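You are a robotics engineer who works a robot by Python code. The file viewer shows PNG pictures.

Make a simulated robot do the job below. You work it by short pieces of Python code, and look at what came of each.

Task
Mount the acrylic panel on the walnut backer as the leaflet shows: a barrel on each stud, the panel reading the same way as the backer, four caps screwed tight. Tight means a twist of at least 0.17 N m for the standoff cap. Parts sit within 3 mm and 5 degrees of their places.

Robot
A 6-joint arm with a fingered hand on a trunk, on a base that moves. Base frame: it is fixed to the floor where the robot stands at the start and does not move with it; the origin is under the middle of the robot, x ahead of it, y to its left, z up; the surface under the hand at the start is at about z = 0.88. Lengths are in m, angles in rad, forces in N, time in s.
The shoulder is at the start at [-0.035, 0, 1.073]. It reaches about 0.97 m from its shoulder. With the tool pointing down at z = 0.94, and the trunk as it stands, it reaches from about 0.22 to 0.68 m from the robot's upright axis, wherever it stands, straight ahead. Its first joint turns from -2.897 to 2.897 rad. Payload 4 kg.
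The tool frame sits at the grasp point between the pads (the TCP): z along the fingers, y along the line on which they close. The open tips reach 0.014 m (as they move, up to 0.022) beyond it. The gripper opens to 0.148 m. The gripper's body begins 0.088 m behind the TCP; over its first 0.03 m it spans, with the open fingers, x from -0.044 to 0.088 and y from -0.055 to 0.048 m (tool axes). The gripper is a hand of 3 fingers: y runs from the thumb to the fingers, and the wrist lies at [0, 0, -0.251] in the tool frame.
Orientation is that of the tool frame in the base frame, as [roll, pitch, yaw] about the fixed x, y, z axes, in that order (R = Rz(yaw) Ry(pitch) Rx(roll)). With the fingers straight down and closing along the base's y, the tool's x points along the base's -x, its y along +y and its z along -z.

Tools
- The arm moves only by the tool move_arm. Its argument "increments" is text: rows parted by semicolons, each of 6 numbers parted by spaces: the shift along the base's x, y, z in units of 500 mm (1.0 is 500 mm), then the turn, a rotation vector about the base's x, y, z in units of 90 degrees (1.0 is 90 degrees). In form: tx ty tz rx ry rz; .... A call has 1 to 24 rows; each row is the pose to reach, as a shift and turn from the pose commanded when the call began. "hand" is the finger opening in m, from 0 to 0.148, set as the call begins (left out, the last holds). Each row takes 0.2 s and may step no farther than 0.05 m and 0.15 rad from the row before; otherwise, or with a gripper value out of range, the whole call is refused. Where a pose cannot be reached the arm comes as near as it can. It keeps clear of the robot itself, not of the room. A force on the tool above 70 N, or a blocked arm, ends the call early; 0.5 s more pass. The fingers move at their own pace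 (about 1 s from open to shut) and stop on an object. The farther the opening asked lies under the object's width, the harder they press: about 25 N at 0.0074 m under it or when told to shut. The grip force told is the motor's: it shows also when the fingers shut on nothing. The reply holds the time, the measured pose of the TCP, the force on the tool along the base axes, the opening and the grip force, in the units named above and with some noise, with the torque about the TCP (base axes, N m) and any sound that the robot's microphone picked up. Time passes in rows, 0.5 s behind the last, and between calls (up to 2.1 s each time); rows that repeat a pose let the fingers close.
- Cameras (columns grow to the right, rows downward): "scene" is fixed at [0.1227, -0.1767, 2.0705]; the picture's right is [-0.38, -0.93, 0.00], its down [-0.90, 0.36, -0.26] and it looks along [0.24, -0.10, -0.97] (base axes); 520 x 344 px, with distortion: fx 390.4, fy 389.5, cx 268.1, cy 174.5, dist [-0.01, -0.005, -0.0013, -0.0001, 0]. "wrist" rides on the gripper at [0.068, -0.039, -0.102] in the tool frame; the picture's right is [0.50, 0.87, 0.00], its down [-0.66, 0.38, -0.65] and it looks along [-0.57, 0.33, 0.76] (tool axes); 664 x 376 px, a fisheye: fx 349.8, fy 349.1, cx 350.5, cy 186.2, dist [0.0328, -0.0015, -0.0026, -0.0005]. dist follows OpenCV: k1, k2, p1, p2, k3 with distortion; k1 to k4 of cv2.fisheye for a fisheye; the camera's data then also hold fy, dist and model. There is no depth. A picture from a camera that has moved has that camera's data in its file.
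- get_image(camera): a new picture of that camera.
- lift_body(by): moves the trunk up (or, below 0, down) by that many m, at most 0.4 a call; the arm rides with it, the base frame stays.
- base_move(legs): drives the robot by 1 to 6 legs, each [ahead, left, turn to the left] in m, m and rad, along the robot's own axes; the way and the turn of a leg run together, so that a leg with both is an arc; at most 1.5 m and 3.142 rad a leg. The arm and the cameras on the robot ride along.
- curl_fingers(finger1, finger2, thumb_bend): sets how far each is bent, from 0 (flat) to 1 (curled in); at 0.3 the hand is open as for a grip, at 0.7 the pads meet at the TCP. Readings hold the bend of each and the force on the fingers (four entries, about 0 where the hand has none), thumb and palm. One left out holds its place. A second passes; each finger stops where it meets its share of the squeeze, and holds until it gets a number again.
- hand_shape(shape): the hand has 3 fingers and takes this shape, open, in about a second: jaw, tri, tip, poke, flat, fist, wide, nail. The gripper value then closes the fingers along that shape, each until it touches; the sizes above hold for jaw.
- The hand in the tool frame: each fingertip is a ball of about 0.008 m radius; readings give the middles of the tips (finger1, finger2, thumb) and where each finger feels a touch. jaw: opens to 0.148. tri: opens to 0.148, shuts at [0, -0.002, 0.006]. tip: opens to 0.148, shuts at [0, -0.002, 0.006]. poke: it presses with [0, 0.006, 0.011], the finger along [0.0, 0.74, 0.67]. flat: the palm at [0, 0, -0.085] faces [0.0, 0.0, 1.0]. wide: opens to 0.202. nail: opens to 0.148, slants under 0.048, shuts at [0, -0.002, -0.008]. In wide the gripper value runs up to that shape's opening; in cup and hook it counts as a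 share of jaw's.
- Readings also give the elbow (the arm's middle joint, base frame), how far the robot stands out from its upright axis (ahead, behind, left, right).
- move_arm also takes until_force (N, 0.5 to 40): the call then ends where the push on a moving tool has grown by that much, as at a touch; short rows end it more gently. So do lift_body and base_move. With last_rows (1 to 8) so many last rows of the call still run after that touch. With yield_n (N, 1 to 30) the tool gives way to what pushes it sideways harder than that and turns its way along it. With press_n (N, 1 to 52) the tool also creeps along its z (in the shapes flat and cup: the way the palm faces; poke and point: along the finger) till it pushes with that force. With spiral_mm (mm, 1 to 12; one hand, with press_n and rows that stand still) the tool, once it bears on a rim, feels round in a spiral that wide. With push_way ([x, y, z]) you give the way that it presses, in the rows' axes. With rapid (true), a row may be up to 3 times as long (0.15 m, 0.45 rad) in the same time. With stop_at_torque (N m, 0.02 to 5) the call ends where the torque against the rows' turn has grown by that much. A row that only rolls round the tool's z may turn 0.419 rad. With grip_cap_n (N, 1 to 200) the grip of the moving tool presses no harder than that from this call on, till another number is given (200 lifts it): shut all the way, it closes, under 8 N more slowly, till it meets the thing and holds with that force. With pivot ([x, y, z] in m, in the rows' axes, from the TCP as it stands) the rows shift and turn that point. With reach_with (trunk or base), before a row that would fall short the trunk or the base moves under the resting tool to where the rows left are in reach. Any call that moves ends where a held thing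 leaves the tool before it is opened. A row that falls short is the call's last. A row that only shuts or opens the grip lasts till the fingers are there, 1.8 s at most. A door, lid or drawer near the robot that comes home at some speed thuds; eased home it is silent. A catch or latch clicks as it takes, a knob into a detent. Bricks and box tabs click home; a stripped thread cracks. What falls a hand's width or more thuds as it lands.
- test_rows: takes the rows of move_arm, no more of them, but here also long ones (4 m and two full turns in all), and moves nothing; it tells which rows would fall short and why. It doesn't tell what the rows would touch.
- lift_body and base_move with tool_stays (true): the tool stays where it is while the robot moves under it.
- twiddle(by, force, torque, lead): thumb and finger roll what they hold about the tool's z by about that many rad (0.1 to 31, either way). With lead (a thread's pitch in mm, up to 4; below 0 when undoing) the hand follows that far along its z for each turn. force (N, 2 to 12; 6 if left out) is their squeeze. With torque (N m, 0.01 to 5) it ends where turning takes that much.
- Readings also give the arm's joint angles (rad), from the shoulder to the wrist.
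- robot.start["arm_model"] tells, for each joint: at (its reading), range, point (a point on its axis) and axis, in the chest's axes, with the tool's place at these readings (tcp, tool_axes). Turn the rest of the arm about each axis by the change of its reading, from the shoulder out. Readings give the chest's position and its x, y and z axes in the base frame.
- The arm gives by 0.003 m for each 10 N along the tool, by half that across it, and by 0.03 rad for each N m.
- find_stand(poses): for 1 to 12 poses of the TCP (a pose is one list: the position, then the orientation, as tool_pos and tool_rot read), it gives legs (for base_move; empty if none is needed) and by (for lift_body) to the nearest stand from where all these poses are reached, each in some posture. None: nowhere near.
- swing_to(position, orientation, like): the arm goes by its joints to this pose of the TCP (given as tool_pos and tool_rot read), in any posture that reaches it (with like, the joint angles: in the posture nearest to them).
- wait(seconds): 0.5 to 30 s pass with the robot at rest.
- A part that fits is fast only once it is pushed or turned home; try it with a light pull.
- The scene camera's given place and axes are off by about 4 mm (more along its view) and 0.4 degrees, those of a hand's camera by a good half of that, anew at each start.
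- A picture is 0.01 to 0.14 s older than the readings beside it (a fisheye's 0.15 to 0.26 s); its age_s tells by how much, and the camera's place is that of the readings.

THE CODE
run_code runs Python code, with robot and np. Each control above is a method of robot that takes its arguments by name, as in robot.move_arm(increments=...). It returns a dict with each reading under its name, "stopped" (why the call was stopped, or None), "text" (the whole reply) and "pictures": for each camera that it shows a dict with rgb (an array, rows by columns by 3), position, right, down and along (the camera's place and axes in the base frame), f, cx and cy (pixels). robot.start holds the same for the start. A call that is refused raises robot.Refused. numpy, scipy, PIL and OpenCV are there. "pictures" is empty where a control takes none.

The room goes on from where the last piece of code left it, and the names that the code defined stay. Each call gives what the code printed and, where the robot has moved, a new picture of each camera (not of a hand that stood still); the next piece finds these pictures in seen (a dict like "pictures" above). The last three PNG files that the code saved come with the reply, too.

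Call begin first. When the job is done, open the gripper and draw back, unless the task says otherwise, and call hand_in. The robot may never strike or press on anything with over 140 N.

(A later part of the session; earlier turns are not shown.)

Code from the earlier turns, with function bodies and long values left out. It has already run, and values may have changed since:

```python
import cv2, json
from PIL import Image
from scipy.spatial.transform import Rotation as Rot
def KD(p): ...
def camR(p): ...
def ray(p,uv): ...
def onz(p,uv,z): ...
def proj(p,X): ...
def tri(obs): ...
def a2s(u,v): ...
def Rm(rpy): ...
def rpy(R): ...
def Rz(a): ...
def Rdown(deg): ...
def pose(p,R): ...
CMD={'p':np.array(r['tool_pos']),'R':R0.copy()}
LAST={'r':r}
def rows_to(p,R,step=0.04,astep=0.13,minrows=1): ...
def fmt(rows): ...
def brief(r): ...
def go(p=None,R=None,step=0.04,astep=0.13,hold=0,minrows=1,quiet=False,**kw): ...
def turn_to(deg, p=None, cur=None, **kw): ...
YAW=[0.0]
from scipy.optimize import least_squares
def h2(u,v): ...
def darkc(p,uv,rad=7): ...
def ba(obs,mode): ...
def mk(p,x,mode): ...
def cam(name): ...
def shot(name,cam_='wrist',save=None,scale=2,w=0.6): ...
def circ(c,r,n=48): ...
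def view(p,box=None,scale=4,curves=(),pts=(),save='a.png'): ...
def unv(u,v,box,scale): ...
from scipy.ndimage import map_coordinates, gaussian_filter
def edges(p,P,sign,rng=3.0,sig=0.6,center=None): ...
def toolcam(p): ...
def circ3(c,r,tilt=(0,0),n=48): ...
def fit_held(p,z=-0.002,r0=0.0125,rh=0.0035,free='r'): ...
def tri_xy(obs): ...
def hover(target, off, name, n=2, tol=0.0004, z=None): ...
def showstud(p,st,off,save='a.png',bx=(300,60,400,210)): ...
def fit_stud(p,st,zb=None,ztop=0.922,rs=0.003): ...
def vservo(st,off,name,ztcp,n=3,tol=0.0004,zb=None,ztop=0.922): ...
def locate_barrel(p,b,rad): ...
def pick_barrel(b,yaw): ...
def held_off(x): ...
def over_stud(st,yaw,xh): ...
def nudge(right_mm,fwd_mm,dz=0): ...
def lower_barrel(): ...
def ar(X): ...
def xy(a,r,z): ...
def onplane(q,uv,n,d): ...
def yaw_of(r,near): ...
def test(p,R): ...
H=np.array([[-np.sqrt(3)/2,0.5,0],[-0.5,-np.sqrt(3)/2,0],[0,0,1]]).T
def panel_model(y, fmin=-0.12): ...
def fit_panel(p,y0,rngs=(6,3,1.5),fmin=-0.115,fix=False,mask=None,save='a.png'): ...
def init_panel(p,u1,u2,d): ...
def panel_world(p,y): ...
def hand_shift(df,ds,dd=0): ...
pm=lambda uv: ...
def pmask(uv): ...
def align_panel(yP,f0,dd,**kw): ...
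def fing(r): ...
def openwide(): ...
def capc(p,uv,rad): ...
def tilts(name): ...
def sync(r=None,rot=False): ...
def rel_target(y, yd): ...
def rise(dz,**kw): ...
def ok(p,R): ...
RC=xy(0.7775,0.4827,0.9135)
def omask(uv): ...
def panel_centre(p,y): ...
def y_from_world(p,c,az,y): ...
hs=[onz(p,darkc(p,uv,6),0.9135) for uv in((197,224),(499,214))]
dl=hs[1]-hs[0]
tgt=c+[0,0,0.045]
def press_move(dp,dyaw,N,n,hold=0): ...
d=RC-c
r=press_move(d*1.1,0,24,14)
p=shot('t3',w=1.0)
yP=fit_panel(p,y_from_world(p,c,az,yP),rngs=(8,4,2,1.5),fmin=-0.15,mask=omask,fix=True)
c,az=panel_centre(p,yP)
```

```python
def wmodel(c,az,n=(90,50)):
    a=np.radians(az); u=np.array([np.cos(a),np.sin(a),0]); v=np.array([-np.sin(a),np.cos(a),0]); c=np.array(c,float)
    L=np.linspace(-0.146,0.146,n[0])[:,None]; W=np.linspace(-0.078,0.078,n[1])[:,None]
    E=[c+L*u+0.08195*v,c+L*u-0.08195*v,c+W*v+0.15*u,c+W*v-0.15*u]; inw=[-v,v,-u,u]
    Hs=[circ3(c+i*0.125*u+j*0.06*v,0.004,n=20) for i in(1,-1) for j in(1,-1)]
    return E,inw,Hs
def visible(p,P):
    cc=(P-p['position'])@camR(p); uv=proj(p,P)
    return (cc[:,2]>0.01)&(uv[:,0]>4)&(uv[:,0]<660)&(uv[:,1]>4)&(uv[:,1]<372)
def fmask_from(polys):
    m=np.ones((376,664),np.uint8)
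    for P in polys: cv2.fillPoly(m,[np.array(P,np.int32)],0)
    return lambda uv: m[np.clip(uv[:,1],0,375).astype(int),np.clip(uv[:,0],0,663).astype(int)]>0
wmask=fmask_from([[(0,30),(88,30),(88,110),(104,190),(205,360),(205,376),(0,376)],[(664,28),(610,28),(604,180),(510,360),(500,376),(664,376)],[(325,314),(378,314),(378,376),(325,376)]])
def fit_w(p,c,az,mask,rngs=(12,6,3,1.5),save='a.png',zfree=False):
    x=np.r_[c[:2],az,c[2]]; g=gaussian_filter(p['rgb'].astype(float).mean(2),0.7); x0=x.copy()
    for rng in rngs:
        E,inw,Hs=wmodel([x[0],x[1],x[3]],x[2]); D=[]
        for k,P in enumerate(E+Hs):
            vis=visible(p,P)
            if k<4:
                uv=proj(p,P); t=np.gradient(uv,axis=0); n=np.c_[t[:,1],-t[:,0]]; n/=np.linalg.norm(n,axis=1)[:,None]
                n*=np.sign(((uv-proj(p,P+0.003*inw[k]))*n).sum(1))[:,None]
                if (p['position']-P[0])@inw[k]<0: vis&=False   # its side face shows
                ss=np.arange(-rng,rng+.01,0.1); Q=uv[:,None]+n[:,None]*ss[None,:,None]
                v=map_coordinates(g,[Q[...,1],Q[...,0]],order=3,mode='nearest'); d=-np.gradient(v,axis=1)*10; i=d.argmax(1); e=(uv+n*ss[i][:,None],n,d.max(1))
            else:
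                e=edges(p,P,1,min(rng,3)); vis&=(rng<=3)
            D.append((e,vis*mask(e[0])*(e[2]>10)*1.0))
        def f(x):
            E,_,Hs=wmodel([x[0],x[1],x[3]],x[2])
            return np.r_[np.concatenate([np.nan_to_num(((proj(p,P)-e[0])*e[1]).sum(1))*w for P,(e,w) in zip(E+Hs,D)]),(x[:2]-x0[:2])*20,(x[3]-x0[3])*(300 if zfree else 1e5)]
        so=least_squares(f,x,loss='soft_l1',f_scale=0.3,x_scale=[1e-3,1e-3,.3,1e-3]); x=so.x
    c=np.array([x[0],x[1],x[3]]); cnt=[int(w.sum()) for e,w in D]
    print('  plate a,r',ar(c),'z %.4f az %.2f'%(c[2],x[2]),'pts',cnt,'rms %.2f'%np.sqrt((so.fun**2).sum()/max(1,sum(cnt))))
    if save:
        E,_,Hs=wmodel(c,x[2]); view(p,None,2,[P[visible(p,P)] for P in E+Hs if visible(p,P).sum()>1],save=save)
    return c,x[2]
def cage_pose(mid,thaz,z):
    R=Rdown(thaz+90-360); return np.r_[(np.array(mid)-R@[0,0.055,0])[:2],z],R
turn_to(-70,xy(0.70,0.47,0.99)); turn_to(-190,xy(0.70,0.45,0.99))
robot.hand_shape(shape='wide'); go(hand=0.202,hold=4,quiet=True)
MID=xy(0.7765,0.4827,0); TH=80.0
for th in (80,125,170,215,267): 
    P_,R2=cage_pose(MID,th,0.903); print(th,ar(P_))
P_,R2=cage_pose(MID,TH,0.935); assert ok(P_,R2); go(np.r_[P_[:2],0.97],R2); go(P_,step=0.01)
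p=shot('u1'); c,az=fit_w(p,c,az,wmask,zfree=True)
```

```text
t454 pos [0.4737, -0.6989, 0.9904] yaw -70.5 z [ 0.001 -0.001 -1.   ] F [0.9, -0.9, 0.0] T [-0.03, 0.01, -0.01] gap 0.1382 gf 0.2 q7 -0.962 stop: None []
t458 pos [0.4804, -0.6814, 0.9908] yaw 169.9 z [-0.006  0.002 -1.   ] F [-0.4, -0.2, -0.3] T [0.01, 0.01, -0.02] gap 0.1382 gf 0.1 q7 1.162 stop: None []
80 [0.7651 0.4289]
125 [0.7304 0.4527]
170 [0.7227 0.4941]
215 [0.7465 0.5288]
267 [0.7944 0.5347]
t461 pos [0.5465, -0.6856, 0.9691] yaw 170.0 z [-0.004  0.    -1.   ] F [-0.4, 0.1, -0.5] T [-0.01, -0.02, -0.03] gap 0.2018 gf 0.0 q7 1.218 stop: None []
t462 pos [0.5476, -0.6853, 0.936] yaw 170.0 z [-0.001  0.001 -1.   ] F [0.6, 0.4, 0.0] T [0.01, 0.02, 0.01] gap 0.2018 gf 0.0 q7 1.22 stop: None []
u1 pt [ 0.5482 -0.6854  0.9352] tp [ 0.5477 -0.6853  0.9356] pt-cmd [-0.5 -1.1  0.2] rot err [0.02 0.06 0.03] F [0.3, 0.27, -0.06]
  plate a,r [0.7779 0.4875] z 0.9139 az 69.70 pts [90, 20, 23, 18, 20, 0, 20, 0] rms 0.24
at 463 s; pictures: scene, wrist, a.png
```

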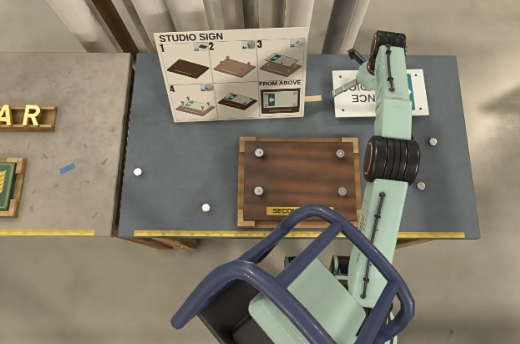

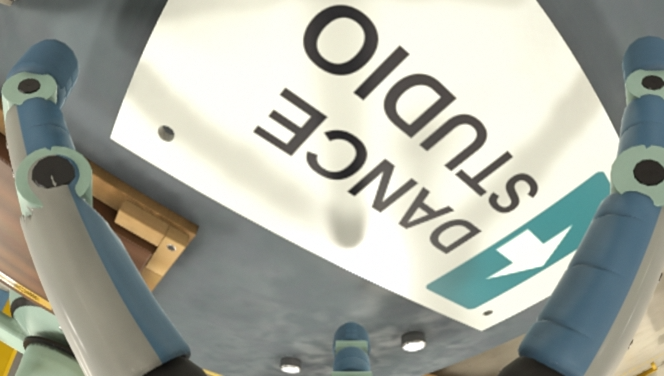

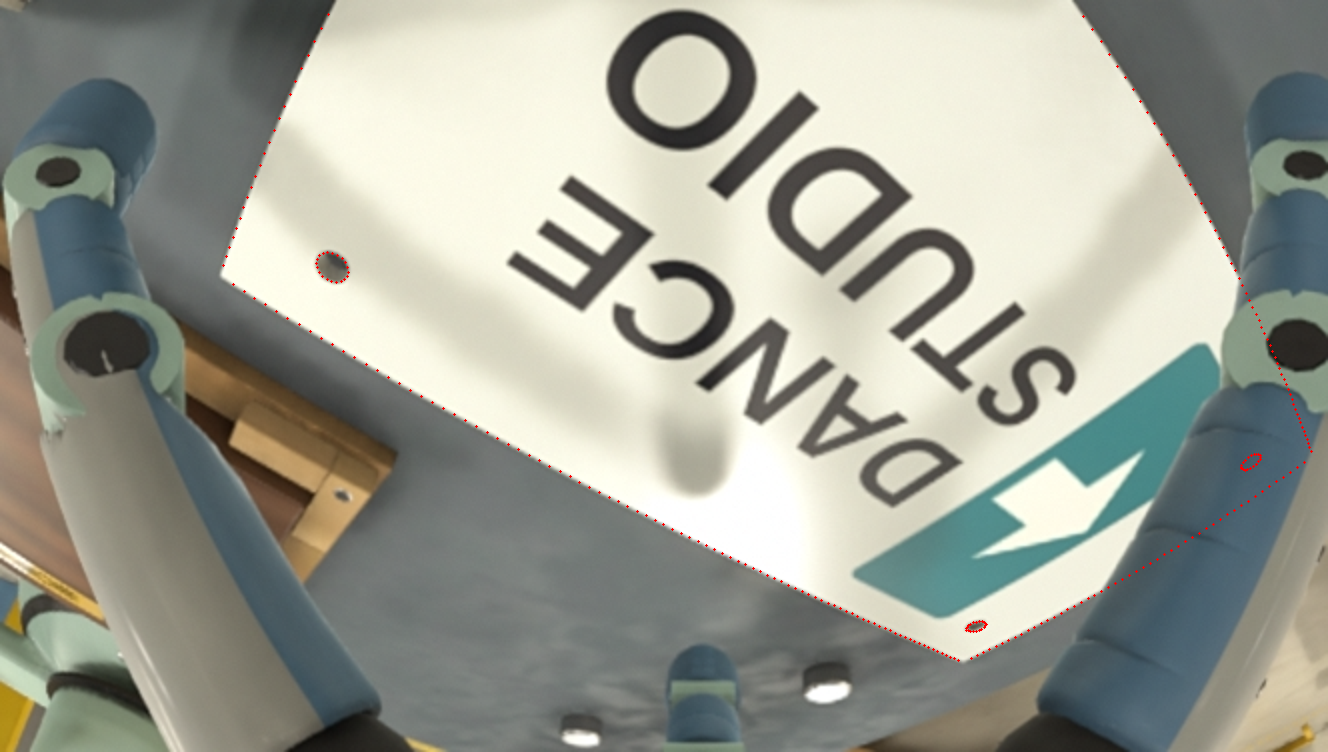

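```python
corr=np.zeros(3); LAG=[None]
def cage_step(th,pred_az,name='u2',force=4,minrows=8):
    global c,az,corr,TH
    P_,R2=cage_pose(MID,th,0.9037); r=go(P_+corr,R2,step=0.004,minrows=minrows,until_force=force,quiet=True); TH=th; YAW[0]=th-270
    if r['stopped']: print('STOP',r['stopped'])
    p=shot(name); c,az=fit_w(p,c,pred_az,wmask,zfree=True,rngs=(20,12,6,3,1.5))
    m=p['pt']+p['Rt']@[0,0.055,0]; d=p['pt'][2]-c[2]
    print('  th %.0f lag %.1f d %.1f mid'%(th,th-az,d*1000),ar(m),'ff',p['rd']['finger forces'])
    e=MID-m; e[2]=-0.0098-d; corr+=0.6*e
    return r,d
r,d=cage_step(80,az)
for th in (90,100,115,130,145):
    if r['stopped']: break
    r,d=cage_step(th,max(az,th-(20 if th<=100 else TH-az)))
    if np.linalg.norm(ar(c)-[0.7775,0.4827])>0.014 or th-az>30: print('check'); break
```

```text
u2 pt [ 0.5488 -0.687   0.9044] tp [ 0.5493 -0.6878  0.9048] pt-cmd [ 0.1 -2.8  0.7] rot err [0.04 0.06 0.03] F [0.17, 0.07, -0.23]
  plate a,r [0.7779 0.4886] z 0.9136 az 69.73 pts [76, 10, 15, 8, 20, 0, 20, 0] rms 0.27
  th 80 lag 10.3 d -9.1 mid [0.7777 0.4852] ff [0.0, 0.0, 0.0, 0.0, 0.1, 0.0]
u2 pt [ 0.5387 -0.6835  0.9041] tp [ 0.5387 -0.685   0.9042] pt-cmd [-0.3 -1.7  0.8] rot err [ 0.    0.04 -0.13] F [0.32, -0.03, 0.07]
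  plate a,r [0.7775 0.4871] z 0.9133 az 69.66 pts [75, 4, 9, 17, 20, 0, 20, 0] rms 0.30
  th 90 lag 20.3 d -9.2 mid [0.776  0.4829] ff [0.0, 0.1, 0.1, 0.1, 0.1, 0.0]
u2 pt [ 0.529  -0.6855  0.9041] tp [ 0.5288 -0.6853  0.9044] pt-cmd [-0.8 -2.9  1.2] rot err [-0.33  0.14 -0.4 ] F [0.16, 0.15, 2.29]
  plate a,r [0.778  0.4887] z 0.9140 az 75.02 pts [73, 2, 7, 21, 20, 0, 20, 0] rms 0.26
  th 100 lag 25.0 d -9.8 mid [0.7761 0.4842] ff [0.5, 0.9, 0.0, 0.1, 0.6, 0.0]
u2 pt [ 0.5168 -0.6901  0.905 ] tp [ 0.5177 -0.6896  0.9049] pt-cmd [ 0.1 -3.9  2. ] rot err [-0.25 -0.1  -0.41] F [0.66, 0.1, 2.6]
  plate a,r [0.7812 0.4888] z 0.9140 az 88.44 pts [74, 3, 6, 22, 20, 0, 20, 0] rms 0.31
  th 115 lag 26.6 d -9.0 mid [0.7776 0.4841] ff [2.2, 1.9, 0.0, 0.0, 0.6, 0.0]
u2 pt [ 0.5046 -0.6954  0.9047] tp [ 0.5052 -0.6957  0.9049] pt-cmd [ 0.4 -2.5  2.3] rot err [ 0.05 -0.5  -0.45] F [1.57, 0.01, 4.43]
  plate a,r [0.7844 0.4838] z 0.9136 az 101.33 pts [74, 3, 5, 21, 20, 0, 20, 0] rms 0.30
  th 130 lag 28.7 d -8.9 mid [0.7767 0.4819] ff [3.6, 0.2, 0.0, 0.0, 1.4, 0.1]
u2 pt [ 0.4952 -0.7058  0.9053] tp [ 0.4949 -0.7068  0.906 ] pt-cmd [ 1.  -1.9  3.4] rot err [-0.15 -0.49 -0.24] F [-0.25, -0.3, 3.63]
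  plate a,r [0.786  0.4807] z 0.9140 az 111.77 pts [73, 3, 3, 25, 20, 0, 20, 0] rms 0.38
  th 145 lag 33.2 d -8.7 mid [0.7771 0.4815] ff [2.4, 1.6, 0.1, 0.0, 0.0, 0.0]
check
at 479 s; pictures: scene, wrist, a.png
```

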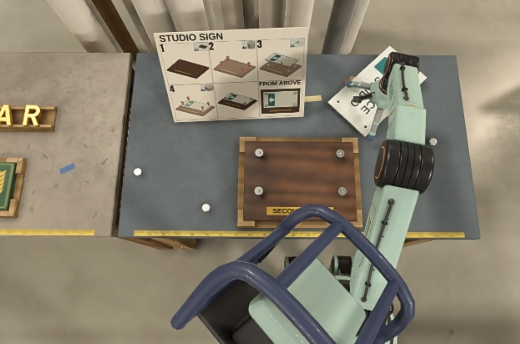

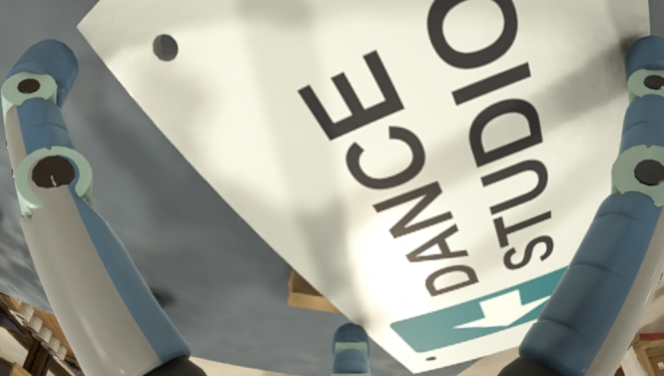

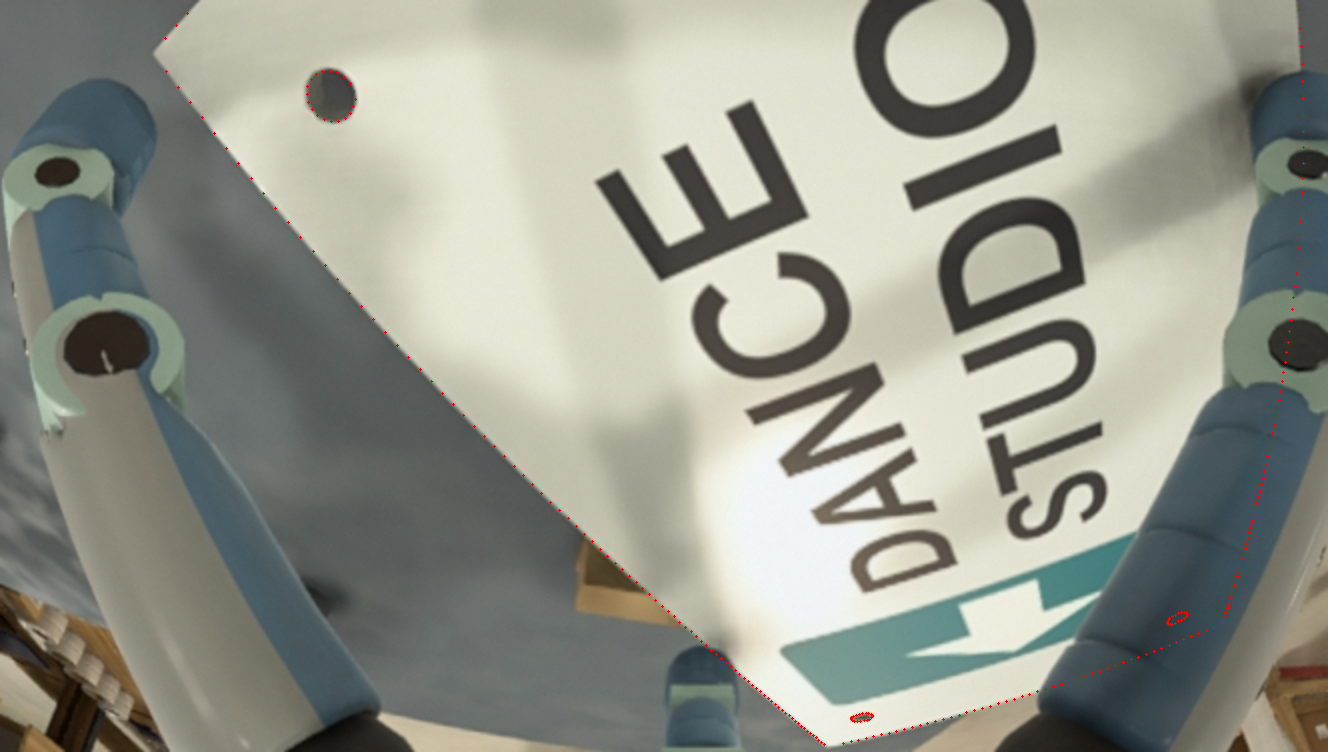

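```python
p=cam('u2'); 
for uv in [(578,608),(590,540),(668,622)]: print('rail',ar(onz(p,h2(*uv),0.9085)))
P_,R2=cage_pose(MID,130,0.9037); go(P_+corr,R2,step=0.004,minrows=6)
rise(0.075)
robot.curl_fingers(finger1=0.06,finger2=0.06,thumb_bend=1.0); robot.wait(seconds=2.5)
p=shot('u3',w=1.5); sync(LAST['r'],True); fing(p['rd'])
Image.fromarray(p['rgb']).resize((1328,752),Image.LANCZOS).save('a.png')
```

```text
rail [0.7172 0.5663]
rail [0.7147 0.5318]
rail [0.7434 0.5661]
t480 pos [0.5051, -0.6951, 0.9043] yaw -139.7 z [ 0.014  0.001 -1.   ] F [0.0, 1.2, 2.9] T [0.07, -0.36, 0.19] gap 0.2012 gf 0.1 q7 0.276 stop: None []
t482 pos [0.5022, -0.6971, 0.9777] yaw -140.1 z [ 0.003  0.001 -1.   ] F [0.2, -0.6, -0.3] T [-0.03, -0.02, -0.01] gap 0.2012 gf 0.1 q7 0.288 stop: None []
u3 pt [ 0.502  -0.6965  0.977 ] tp [ 0.5024 -0.6972  0.9774] pt-cmd [-1.4 -2.7  0.7] rot err [ 0.03 -0.2  -0.05] F [0.02, -0.07, 0.02]
 bend [0.06, 0.06, 0.99] ff [0.1, 0.1, 0.1, 0.1, 0.1, 0.0] F [0.02, -0.07, 0.02] tips [[0.0936, 0.0536, -0.0116], [-0.0947, 0.0534, -0.0092], [-0.0006, 0.029, -0.0356]] touch None None
at 487 s; pictures: scene, wrist, a.png
```

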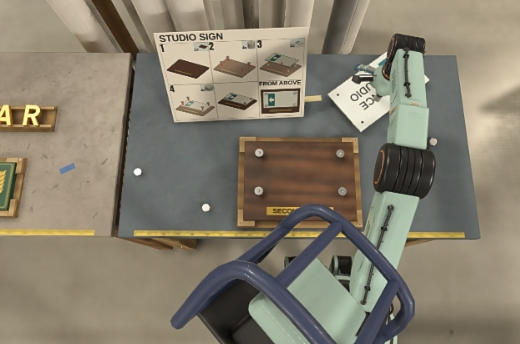

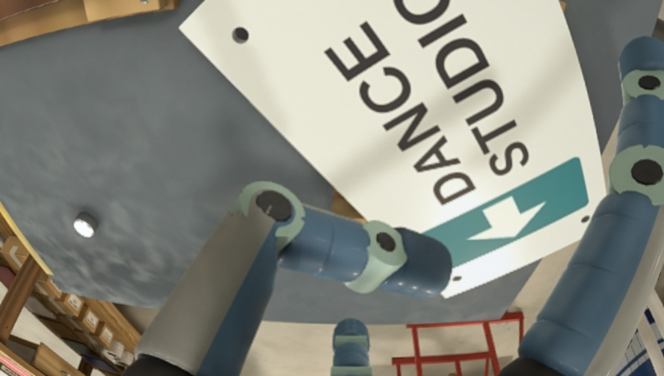

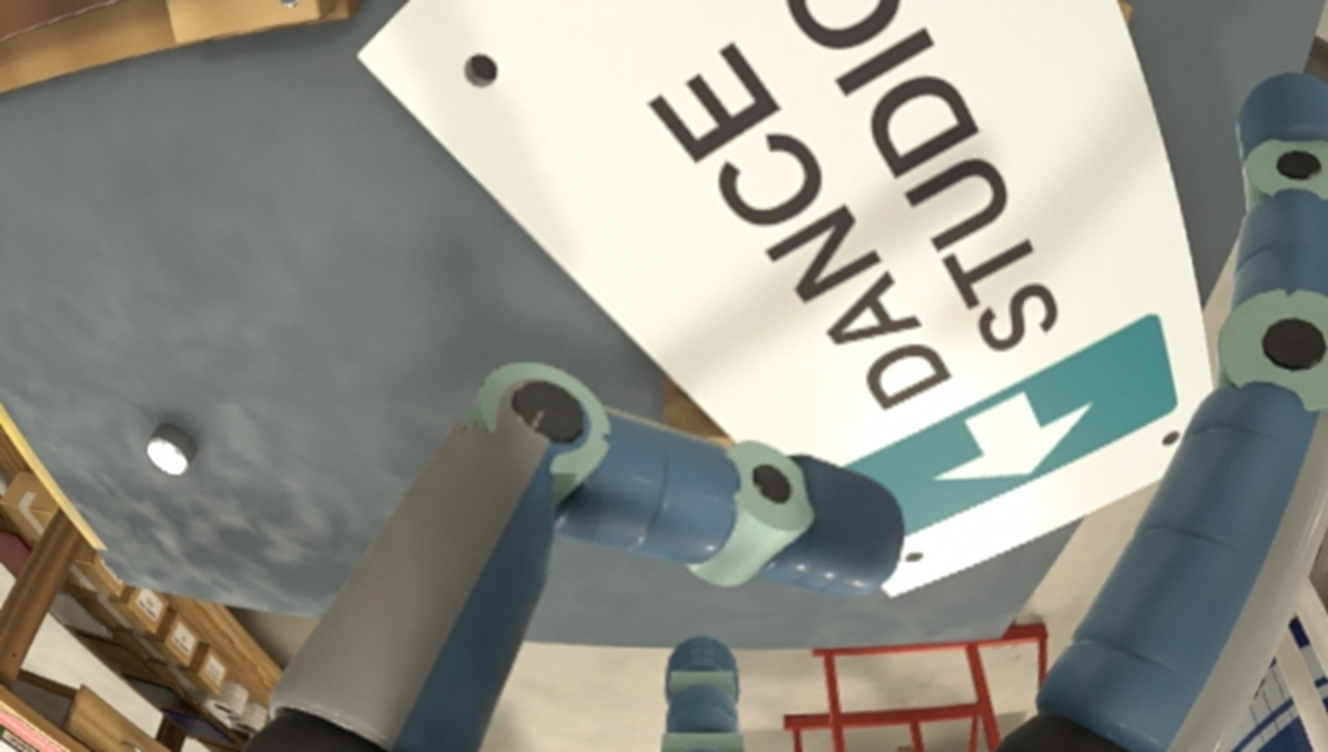

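```python
def seg(A,B,n=25): return np.linspace(A,B,n)
def box_edges(a0,a1,r0,r1,z0,z1):
    C=[(a0,r0),(a0,r1),(a1,r1),(a1,r0)]; out=[]
    for i in range(4):
        for z in(z0,z1): out.append(seg(xy(*C[i],z),xy(*C[(i+1)%4],z),40))
        out.append(seg(xy(*C[i],z0),xy(*C[i],z1),12))
    return out
rest=box_edges(0.7235,0.8315,0.5575,0.5732,0.884,0.9085)+box_edges(0.7235,0.8315,0.392,0.408,0.884,0.9085)+box_edges(0.7185,0.8365,0.382,0.5829,0.88,0.884)
p=shot('u3'); cmask=fmask_from([[(120,376),(125,350),(228,205),(240,175),(290,175),(310,198),(400,215),(455,235),(460,300),(340,300),(285,275),(280,300),(255,376)],[(664,28),(608,28),(600,180),(510,360),(500,376),(664,376)],[(325,312),(378,312),(378,376),(325,376)]])
c,az=fit_w(p,c,az,cmask,zfree=True,save=None)
a1=view(cam('u2'),(270,250,360,330),9,rest,save=None); a0=view(cam('u2'),(270,250,360,330),9,save=None)
Image.fromarray(np.hstack([a0,a1])).save('a.png')
def offcage(c,az,st,psi,z):
    a=np.radians(az); mid=np.array(c)+st*np.array([np.cos(a),np.sin(a),0]); R=Rdown(az+psi-270)
    return np.r_[(mid-R@[0,0.0535,0])[:2],z],R
P_,R2=offcage(c,az,0.105,8,0.955); assert ok(P_,R2); go(np.r_[P_[:2],0.975],R2); go(P_); YAW[0]=az+8-270
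p=shot('u4'); c,az=fit_w(p,c,az,cmask,zfree=True,save=None)
view(p,None,2,rest,save='b.png');
```

```text
u3 pt [ 0.502  -0.6965  0.977 ] tp [ 0.5024 -0.6972  0.9774] pt-cmd [-0.4  0.7 -0.4] rot err [-0.05 -0.05  0.02] F [0.09, -0.08, -0.13]
  plate a,r [0.7957 0.4854] z 0.9137 az 105.76 pts [45, 37, 5, 34, 20, 0, 6, 0] rms 0.22
t489 pos [0.5051, -0.5983, 0.9742] yaw -156.1 z [-0.003 -0.006 -1.   ] F [0.6, 0.2, -0.6] T [-0.01, 0.02, 0.0] gap 0.0856 gf 0.1 q7 0.737 stop: None []
t489 pos [0.5056, -0.5988, 0.9553] yaw -156.0 z [-0.006 -0.001 -1.   ] F [-0.3, 0.3, -0.4] T [-0.02, 0.0, 0.0] gap 0.0856 gf 0.1 q7 0.733 stop: None []
u4 pt [ 0.5056 -0.5979  0.9552] tp [ 0.5054 -0.5987  0.9558] pt-cmd [-0.3  0.2  0.2] rot err [-0.14  0.17  0.24] F [-0.37, 0.01, 0.03]
  plate a,r [0.7968 0.4843] z 0.9132 az 105.77 pts [36, 26, 0, 0, 2, 20, 0, 0] rms 0.21
at 490 s; pictures: scene, wrist, a.png, b.png
```

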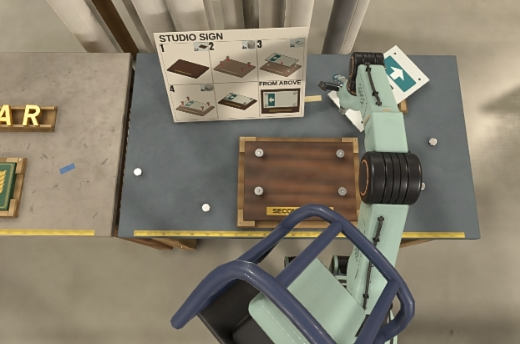

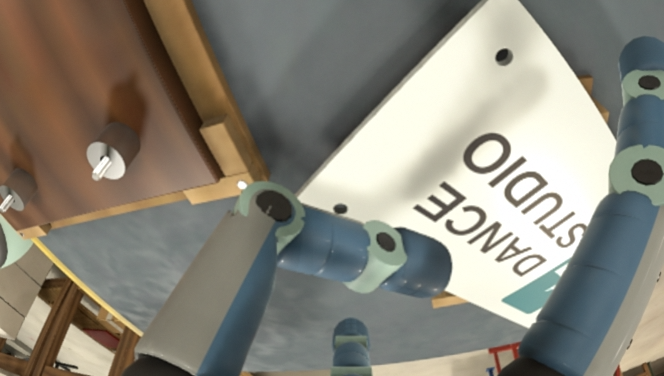

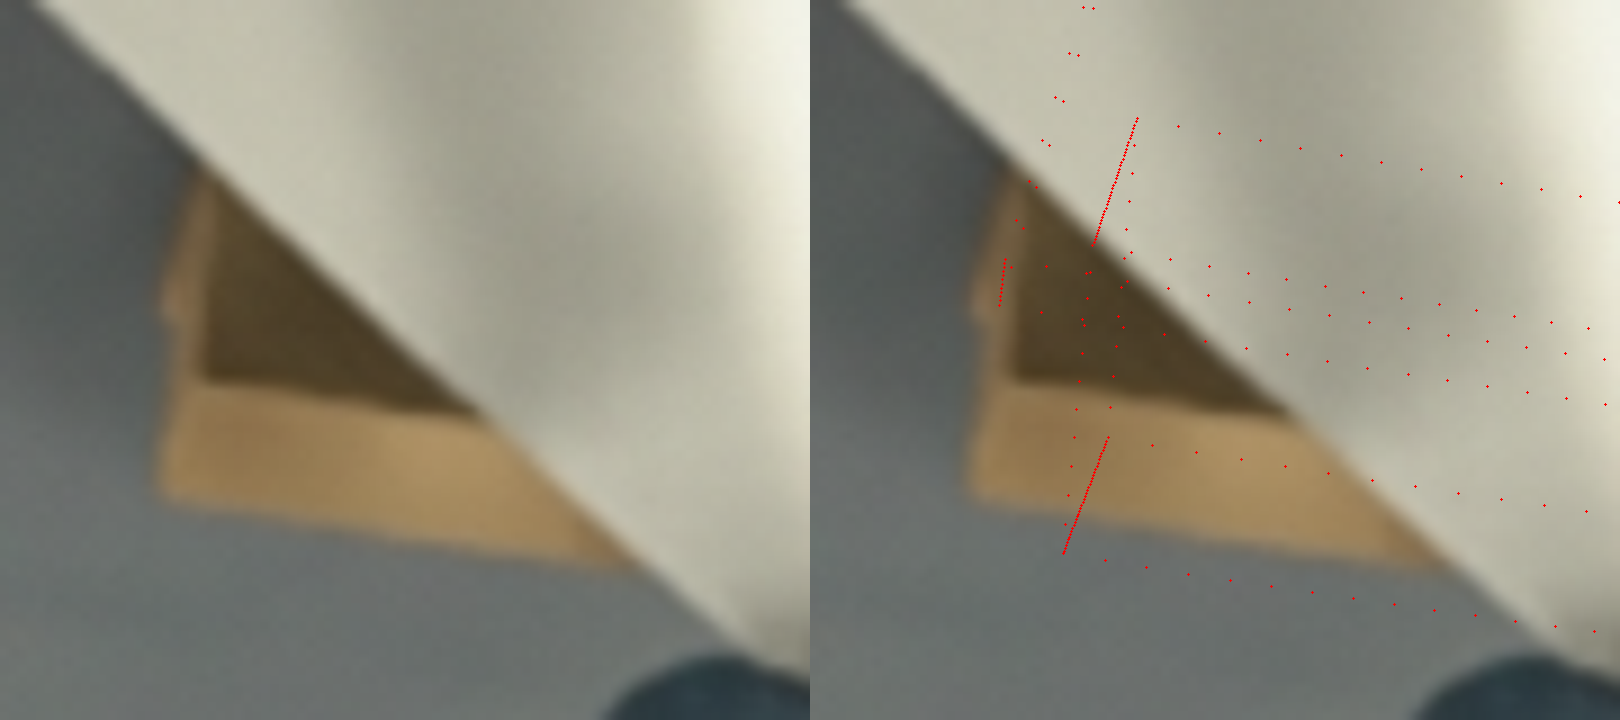

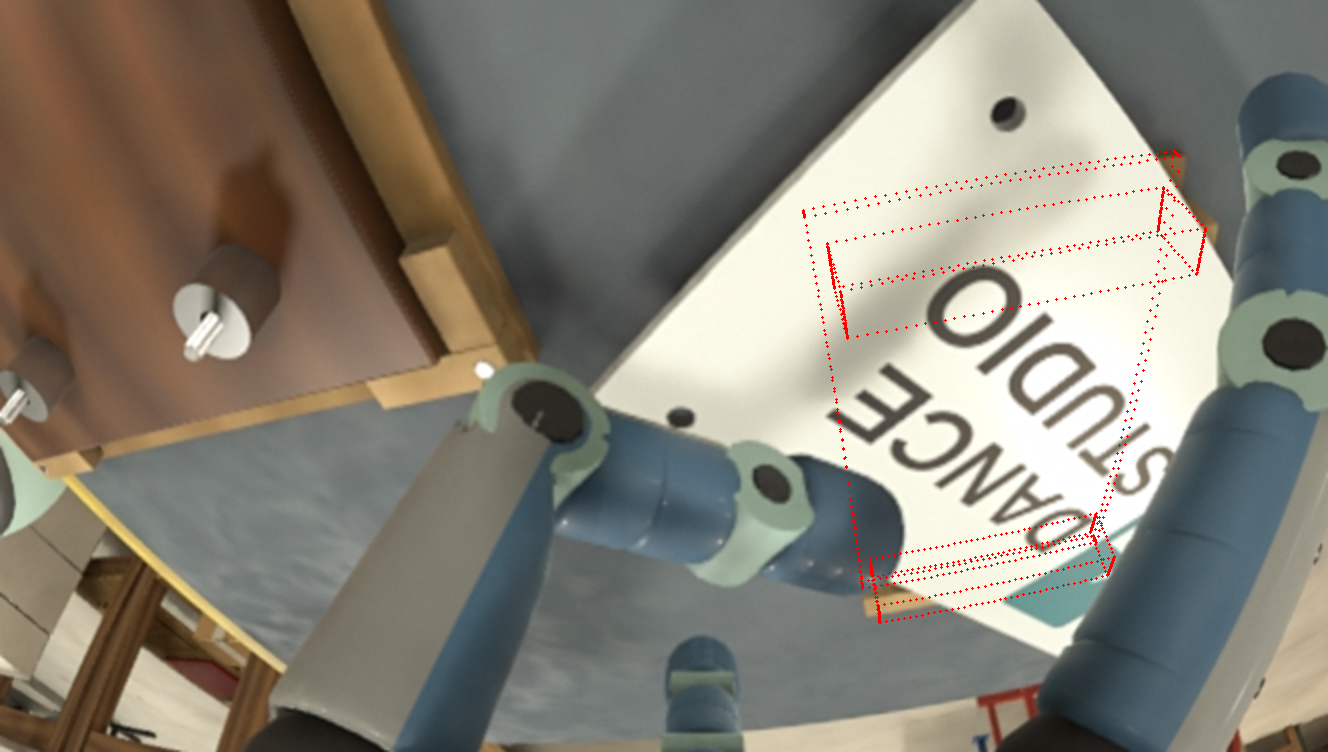

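```python
bx=(270,250,360,330)
uo=unv(158,497,bx,9); ui=unv(205,380,bx,9); ub=unv(160,318,bx,9)
X_,res=tri([(cam('u2'),uo),(cam('u4'),h2(866,614))]); print('outer top',ar(X_),X_[2],res)
for z in(0.9045,0.9075): print(z,ar(onz(cam('u2'),uo,z)),ar(onz(cam('u2'),ui,z)),ar(onz(cam('u4'),h2(866,614),z)),'far left',ar(onz(cam('u4'),h2(1218,224),z)))
print('base',ar(onz(cam('u2'),ub,0.884)),ar(onz(cam('u4'),h2(1186,153),0.88)))
rise(0.03,quiet=True)
turn_to(-52,xy(0.66,0.485,0.985),quiet=True); go(xy(0.63,0.485,0.96),quiet=True)
p=shot('u5'); c,az=fit_w(p,c,az,cmask,zfree=True,save=None)
view(p,None,2,save='a.png')
turn_to(-100,xy(0.72,0.56,0.975),quiet=True)
p=shot('u6'); c,az=fit_w(p,c,az,cmask,zfree=True,save=None)
view(p,None,2,save='b.png');
```

```text
outer top [0.7186 0.5915] 0.8944205933752075 [array([-0.1, -1.2]), array([0.3, 0.7])]
0.9045 [0.7172 0.575 ] [0.7177 0.5592] [0.718 0.571] far left [0.8393 0.3943]
0.9075 [0.7166 0.5696] [0.7171 0.5543] [0.7179 0.5654] far left [0.8368 0.3922]
base [0.7168 0.5854] [0.8415 0.3834]
u5 pt [ 0.4026 -0.6835  0.9577] tp [ 0.4027 -0.6836  0.9579] pt-cmd [ 0.2  2.2 -2.3] rot err [-0.11 -0.16  0.05] F [0.06, 0.15, 0.19]
  plate a,r [0.7936 0.4859] z 0.9130 az 105.72 pts [0, 69, 0, 11, 20, 20, 0, 20] rms 0.28
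u6 pt [ 0.4579 -0.7865  0.9745] tp [ 0.4577 -0.7869  0.9743] pt-cmd [ 0.1  2.4 -0.5] rot err [-0.23 -0.15 -0.08] F [-0.07, -0.15, -0.02]
  plate a,r [0.7948 0.4853] z 0.9127 az 105.81 pts [0, 24, 0, 27, 0, 0, 0, 20] rms 0.17
at 498 s; pictures: scene, wrist, a.png, b.png
```

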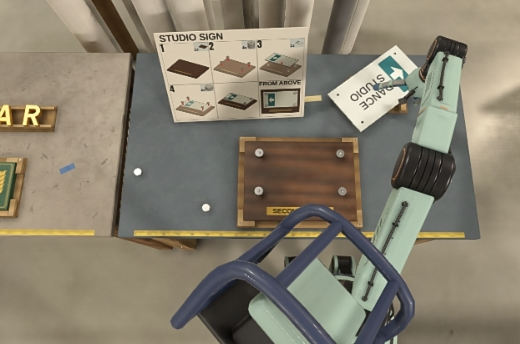

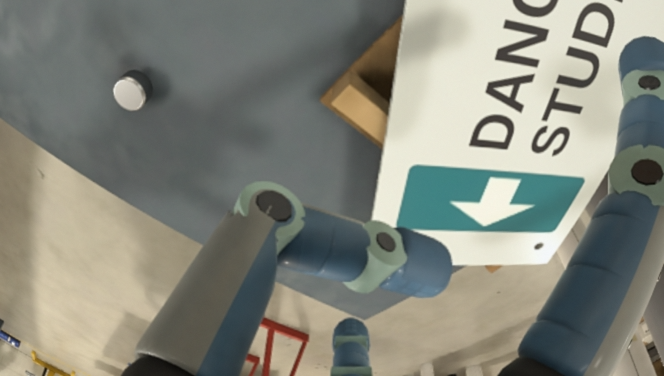

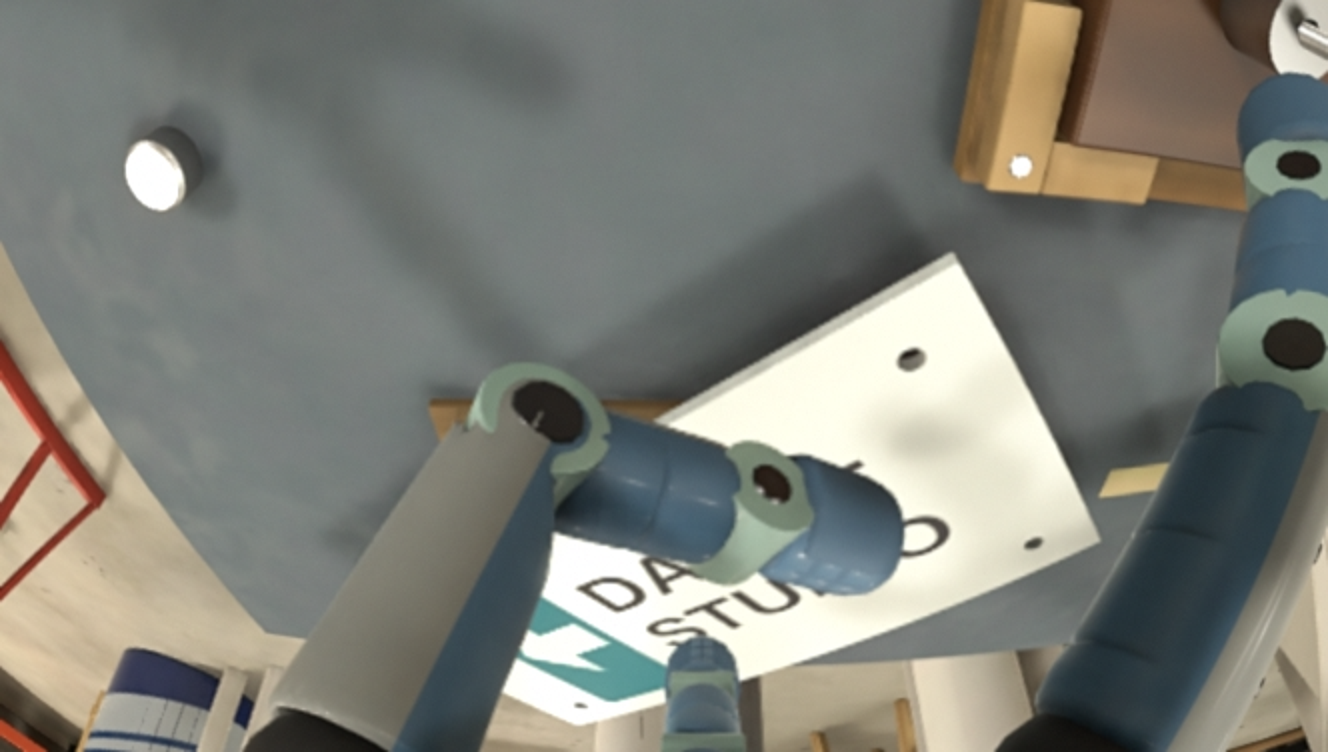

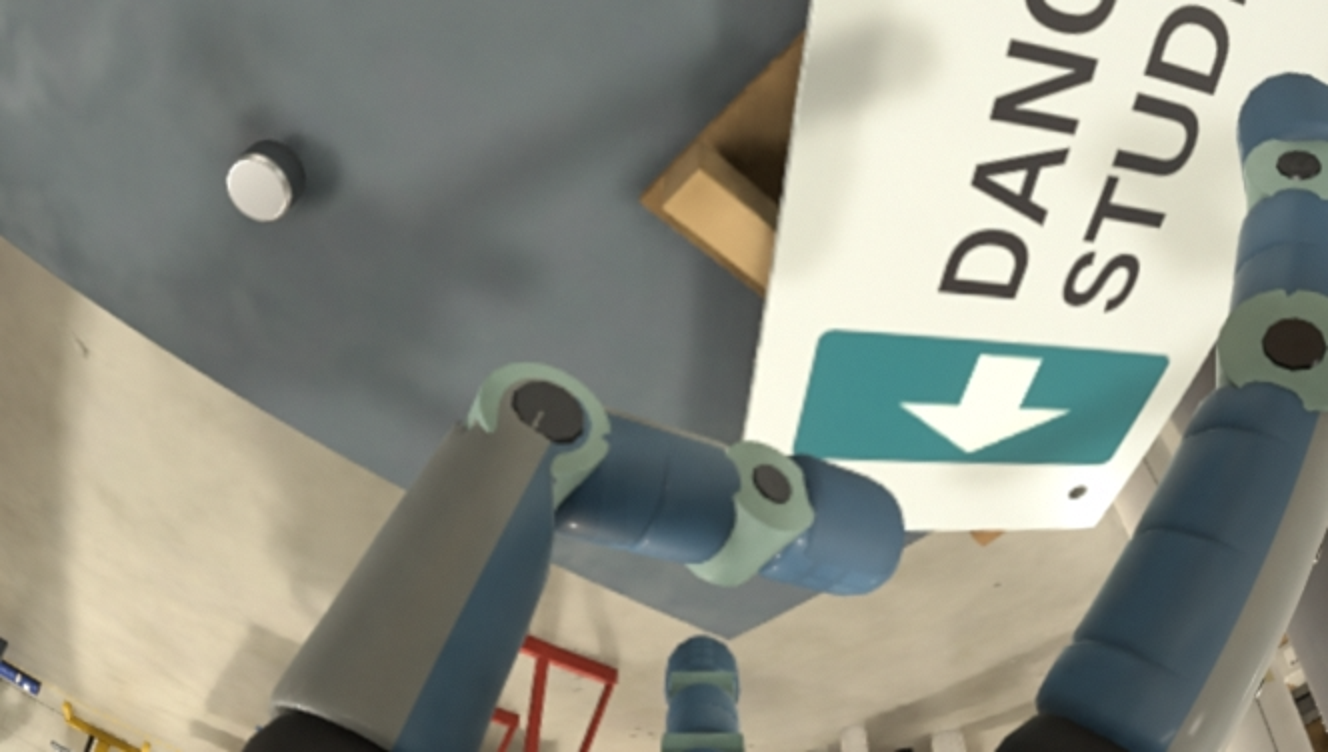

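```python
a0=view(cam('u6'),(310,55,400,155),9,save='a.png')
p6=cam('u6')
for n,u6,u2 in [('outer',h2(662,208),uo),('inner',h2(699,169),ui)]:
    X_,res=tri([(p6,u6),(cam('u2'),u2)]); print(n,ar(X_),X_[2],res)
    for z in (0.9045,0.9075): print('   ',z,ar(onz(p6,u6,z)))
print('base corner',ar(onz(p6,h2(641,200),0.883)),ar(onz(cam('u5'),h2(430,401),0.88)), 'inner bottom',ar(onz(p6,h2(701,143),0.884)))
```

```text
outer [0.716 0.569] 0.9076339068974226 [array([0.7, 0.8]), array([-0.9, -0.5])]
    0.9045 [0.7164 0.5702]
    0.9075 [0.7155 0.5689]
inner [0.7162 0.5539] 0.9074297282397668 [array([1.2, 1.4]), array([-1.6, -0.8])]
    0.9045 [0.7161 0.5547]
    0.9075 [0.7152 0.5536]
base corner [0.7163 0.5816] [0.7179 0.5832] inner bottom [0.7171 0.555 ]
at 498 s; pictures: a.png
```

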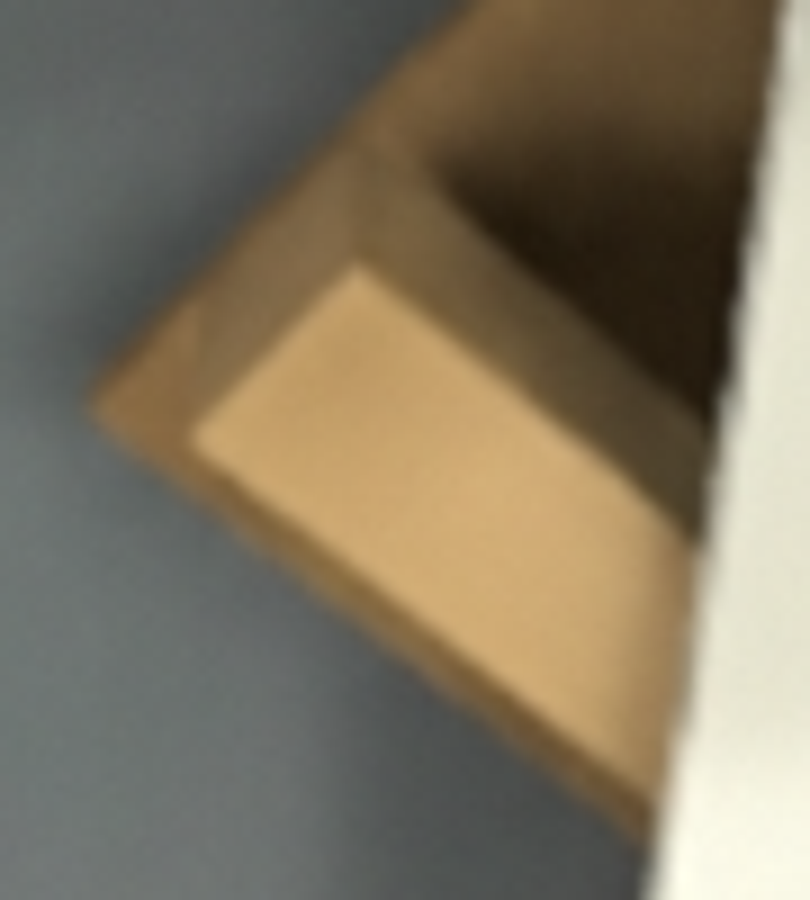

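```python
ZP=0.9133; DZ=-0.0147
c[2]=ZP
P_,R2=offcage(c,az,0.107,8,0.97); turn_to(az+8-270,P_,quiet=True)
go(np.r_[P_[:2],0.92],step=0.02,quiet=True)
p=shot('u7'); c,az=fit_w(p,c,az,cmask,zfree=True,save=None)
P_,R2=offcage(c,az,0.107,8,ZP+DZ); corr=CMD['p']-p['pt']
r=go(P_+corr,R2,step=0.003,until_force=3)
p=shot('u7'); c,az=fit_w(p,c,az,cmask,zfree=True); fing(p['rd'])
def stations(p,c,az):
    a=np.radians(az); u=np.array([np.cos(a),np.sin(a),0]); v=np.array([-np.sin(a),np.cos(a),0])
    T=[p['pt']+p['Rt']@np.array(t) for t in p['rd']['fingertips'][:2]]
    return [np.round([(t-c)@u*1000,(t-c)@v*1000,(t[2]-c[2]+0.0022)*1000],1).tolist() for t in T],[np.round(ar(t),3).tolist() for t in T]
print(stations(p,c,az))
```

```text
u7 pt [ 0.5068 -0.5933  0.9195] tp [ 0.5072 -0.5941  0.9195] pt-cmd [ 2.5  2.5 -0.5] rot err [-0.13  0.29 -0.05] F [-0.37, 0.15, 0.26]
  plate a,r [0.7963 0.4849] z 0.9136 az 105.74 pts [55, 14, 0, 0, 0, 20, 0, 0] rms 0.23
t503 pos [0.504, -0.5981, 0.8977] yaw -156.2 z [-0.005 -0.003 -1.   ] F [-0.1, -0.7, -0.4] T [-0.02, 0.0, -0.01] gap 0.0856 gf 0.1 q7 0.74 stop: None []
u7 pt [ 0.505  -0.5973  0.8982] tp [ 0.5039 -0.5981  0.8979] pt-cmd [ 1.4  1.2 -0.9] rot err [-0.14  0.24  0.07] F [-0.17, 0.08, 0.07]
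  plate a,r [0.7952 0.4826] z 0.9135 az 105.80 pts [51, 5, 0, 0, 0, 6, 0, 0] rms 0.36
 bend [0.06, 0.06, 0.99] ff [0.0, 0.0, 0.1, 0.0, 0.0, 0.1] F [-0.17, 0.08, 0.07] tips [[0.0936, 0.0536, -0.0116], [-0.0947, 0.0534, -0.0092], [-0.0006, 0.029, -0.0356]] touch None None
([[116.5, -91.0, -1.9], [90.5, 95.5, -3.3]], [[0.796, 0.335], [0.664, 0.47]])
at 504 s; pictures: scene, wrist, a.png
```

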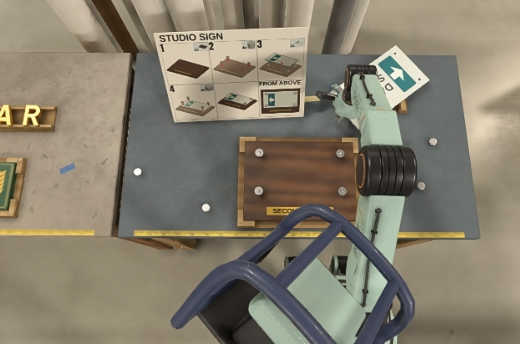

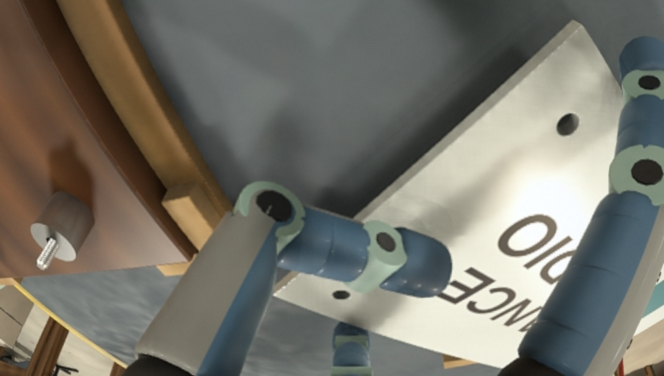

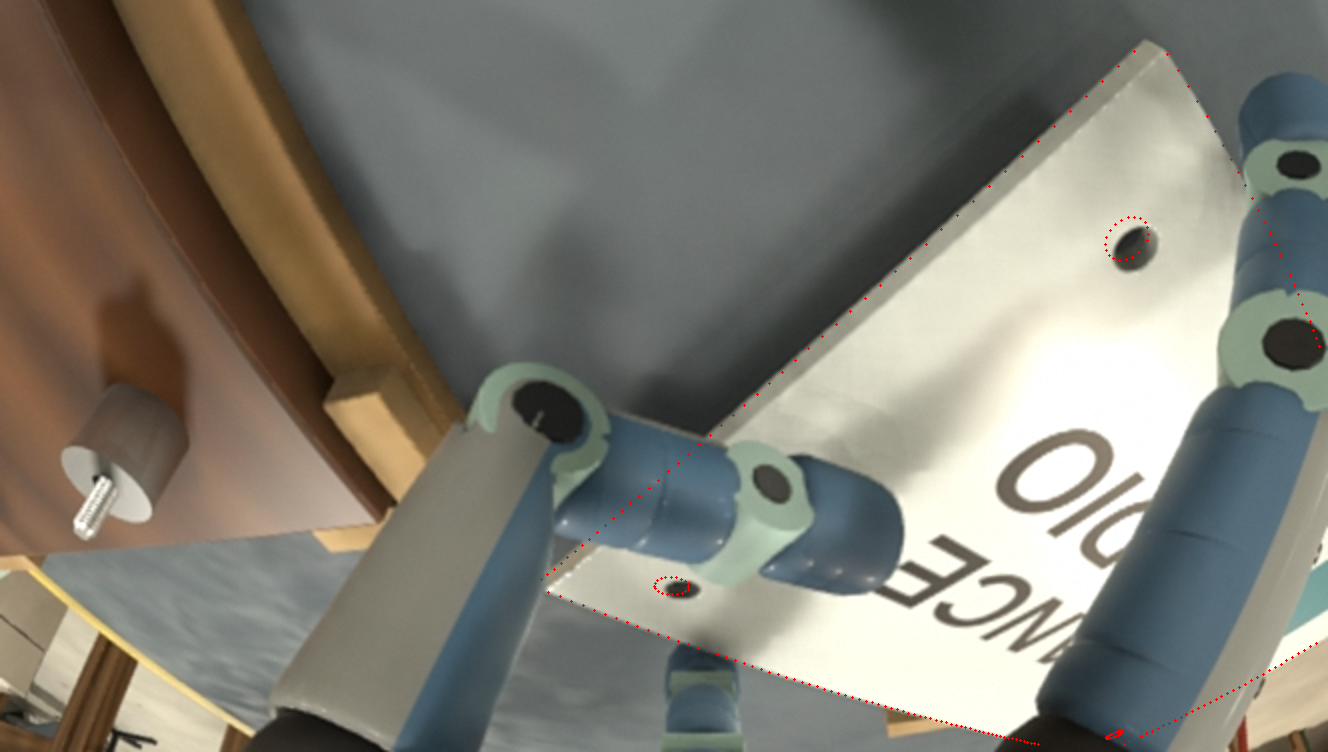

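```python
def hole_obs(p,c,az,mask):
    E,inw,Hs=wmodel(c,az); g=p['rgb'].astype(float).mean(2); out=[]
    from scipy.ndimage import label
    for k,Hh in enumerate(Hs):
        if not visible(p,Hh).all(): continue
        uv=proj(p,Hh); u0=uv.mean(0); area=cv2.contourArea(uv.astype(np.float32))
        lab,n=label(g<125); best=None
        for i in range(1,n+1):
            yy,xx=np.nonzero(lab==i)
            if 0.4*area<len(xx)<1.8*area:
                m=np.array([xx.mean(),yy.mean()]); dist=np.linalg.norm(onz(p,m,c[2])-Hh.mean(0))
                rr=proj(p,circ3(onz(p,m,c[2]),0.0075,n=16)); ring=map_coordinates(g,rr.T[::-1],order=1,mode='nearest')
                if dist<0.02 and (ring>135).mean()>0.7 and (best is None or dist<best[0]): best=(dist,m)
        if best: out.append((Hh.mean(0),onz(p,best[1],c[2])))
    return out
def track(p,c,az,mask,**kw):
    ho=hole_obs(p,c,az,mask); c=c.copy()
    if len(ho)>=2:
        A=np.array([h[0] for h in ho]); B=np.array([h[1] for h in ho]); a0=A-A.mean(0); b0=B-B.mean(0)
        da=np.arctan2((a0[:,0]*b0[:,1]-a0[:,1]*b0[:,0]).sum(),(a0[:,:2]*b0[:,:2]).sum()); c=B.mean(0)+Rz(da)@(c-A.mean(0)); az=az+np.degrees(da)
    elif len(ho)==1: c=c+ho[0][1]-ho[0][0]
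    return fit_w(p,c,az,mask,zfree=True,rngs=(6,3,2,1.5),**kw)
c,az=track(p,c,az,cmask,save=None); print(stations(p,c,az))
PSI=18.0
def push_to(az_d,c_d,st=0.105):
    global c,az,corr,PSI
    P_,R2=offcage(c_d,az_d,st,PSI,ZP+DZ); r=go(P_+corr,R2,step=0.003,minrows=8,until_force=4,quiet=True); YAW[0]=az_d+PSI-270
    if r['stopped']: print('STOP',r['stopped'])
    p=shot('u8'); c,az=track(p,np.r_[c_d[:2],ZP],az_d,cmask); S_=stations(p,c,az)
    e=P_-p['pt']; e[2]=DZ-(p['pt'][2]-c[2]); corr+=0.6*e
    print('   psi %.1f'%(az_d+PSI-az),S_,p['rd']['finger forces'])
    return r,S_
r,S_=push_to(108,xy(0.794,0.485,ZP))
if not r['stopped']: r,S_=push_to(115,xy(0.789,0.484,ZP))
```

```text
plate a,r [0.7971 0.4849] z 0.9135 az 105.82 pts [51, 4, 0, 0, 0, 20, 0, 0] rms 0.37
([[119.4, -91.0, -1.9], [93.5, 95.5, -3.4]], [[0.796, 0.335], [0.664, 0.47]])
u8 pt [ 0.4902 -0.6046  0.8997] tp [ 0.4904 -0.6053  0.8999] pt-cmd [2.1 1.9 0.5] rot err [-0.07  0.03 -0.45] F [-0.92, 0.11, 0.14]
  plate a,r [0.7989 0.4829] z 0.9136 az 111.01 pts [44, 1, 0, 0, 0, 20, 0, 0] rms 0.34
   psi 15.0 ([[129.8, -89.5, -1.8], [80.3, 91.2, -0.2]], [[0.776, 0.327], [0.677, 0.486]]) [1.1, 2.0, 0.0, 0.1, 0.0, 0.0]
STOP stopped in row 8: the held thing left the tool; the commanded pose is now the measured one
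u8 pt [ 0.4687 -0.6107  0.8985] tp [ 0.4685 -0.6112  0.8995] pt-cmd [ 0.2  0.4 -0.9] rot err [-0.27  0.53  6.96] F [0.17, 0.27, 0.27]
  plate a,r [0.799 0.482] z 0.9138 az 119.76 pts [43, 0, 0, 0, 0, 20, 0, 0] rms 0.33
   psi 13.2 ([[132.0, -92.0, -3.1], [88.1, 93.1, -0.1]], [[0.752, 0.328], [0.672, 0.501]]) [0.0, 0.5, 0.0, 0.0, 0.0, 0.1]
at 509 s; pictures: scene, wrist, a.png
```

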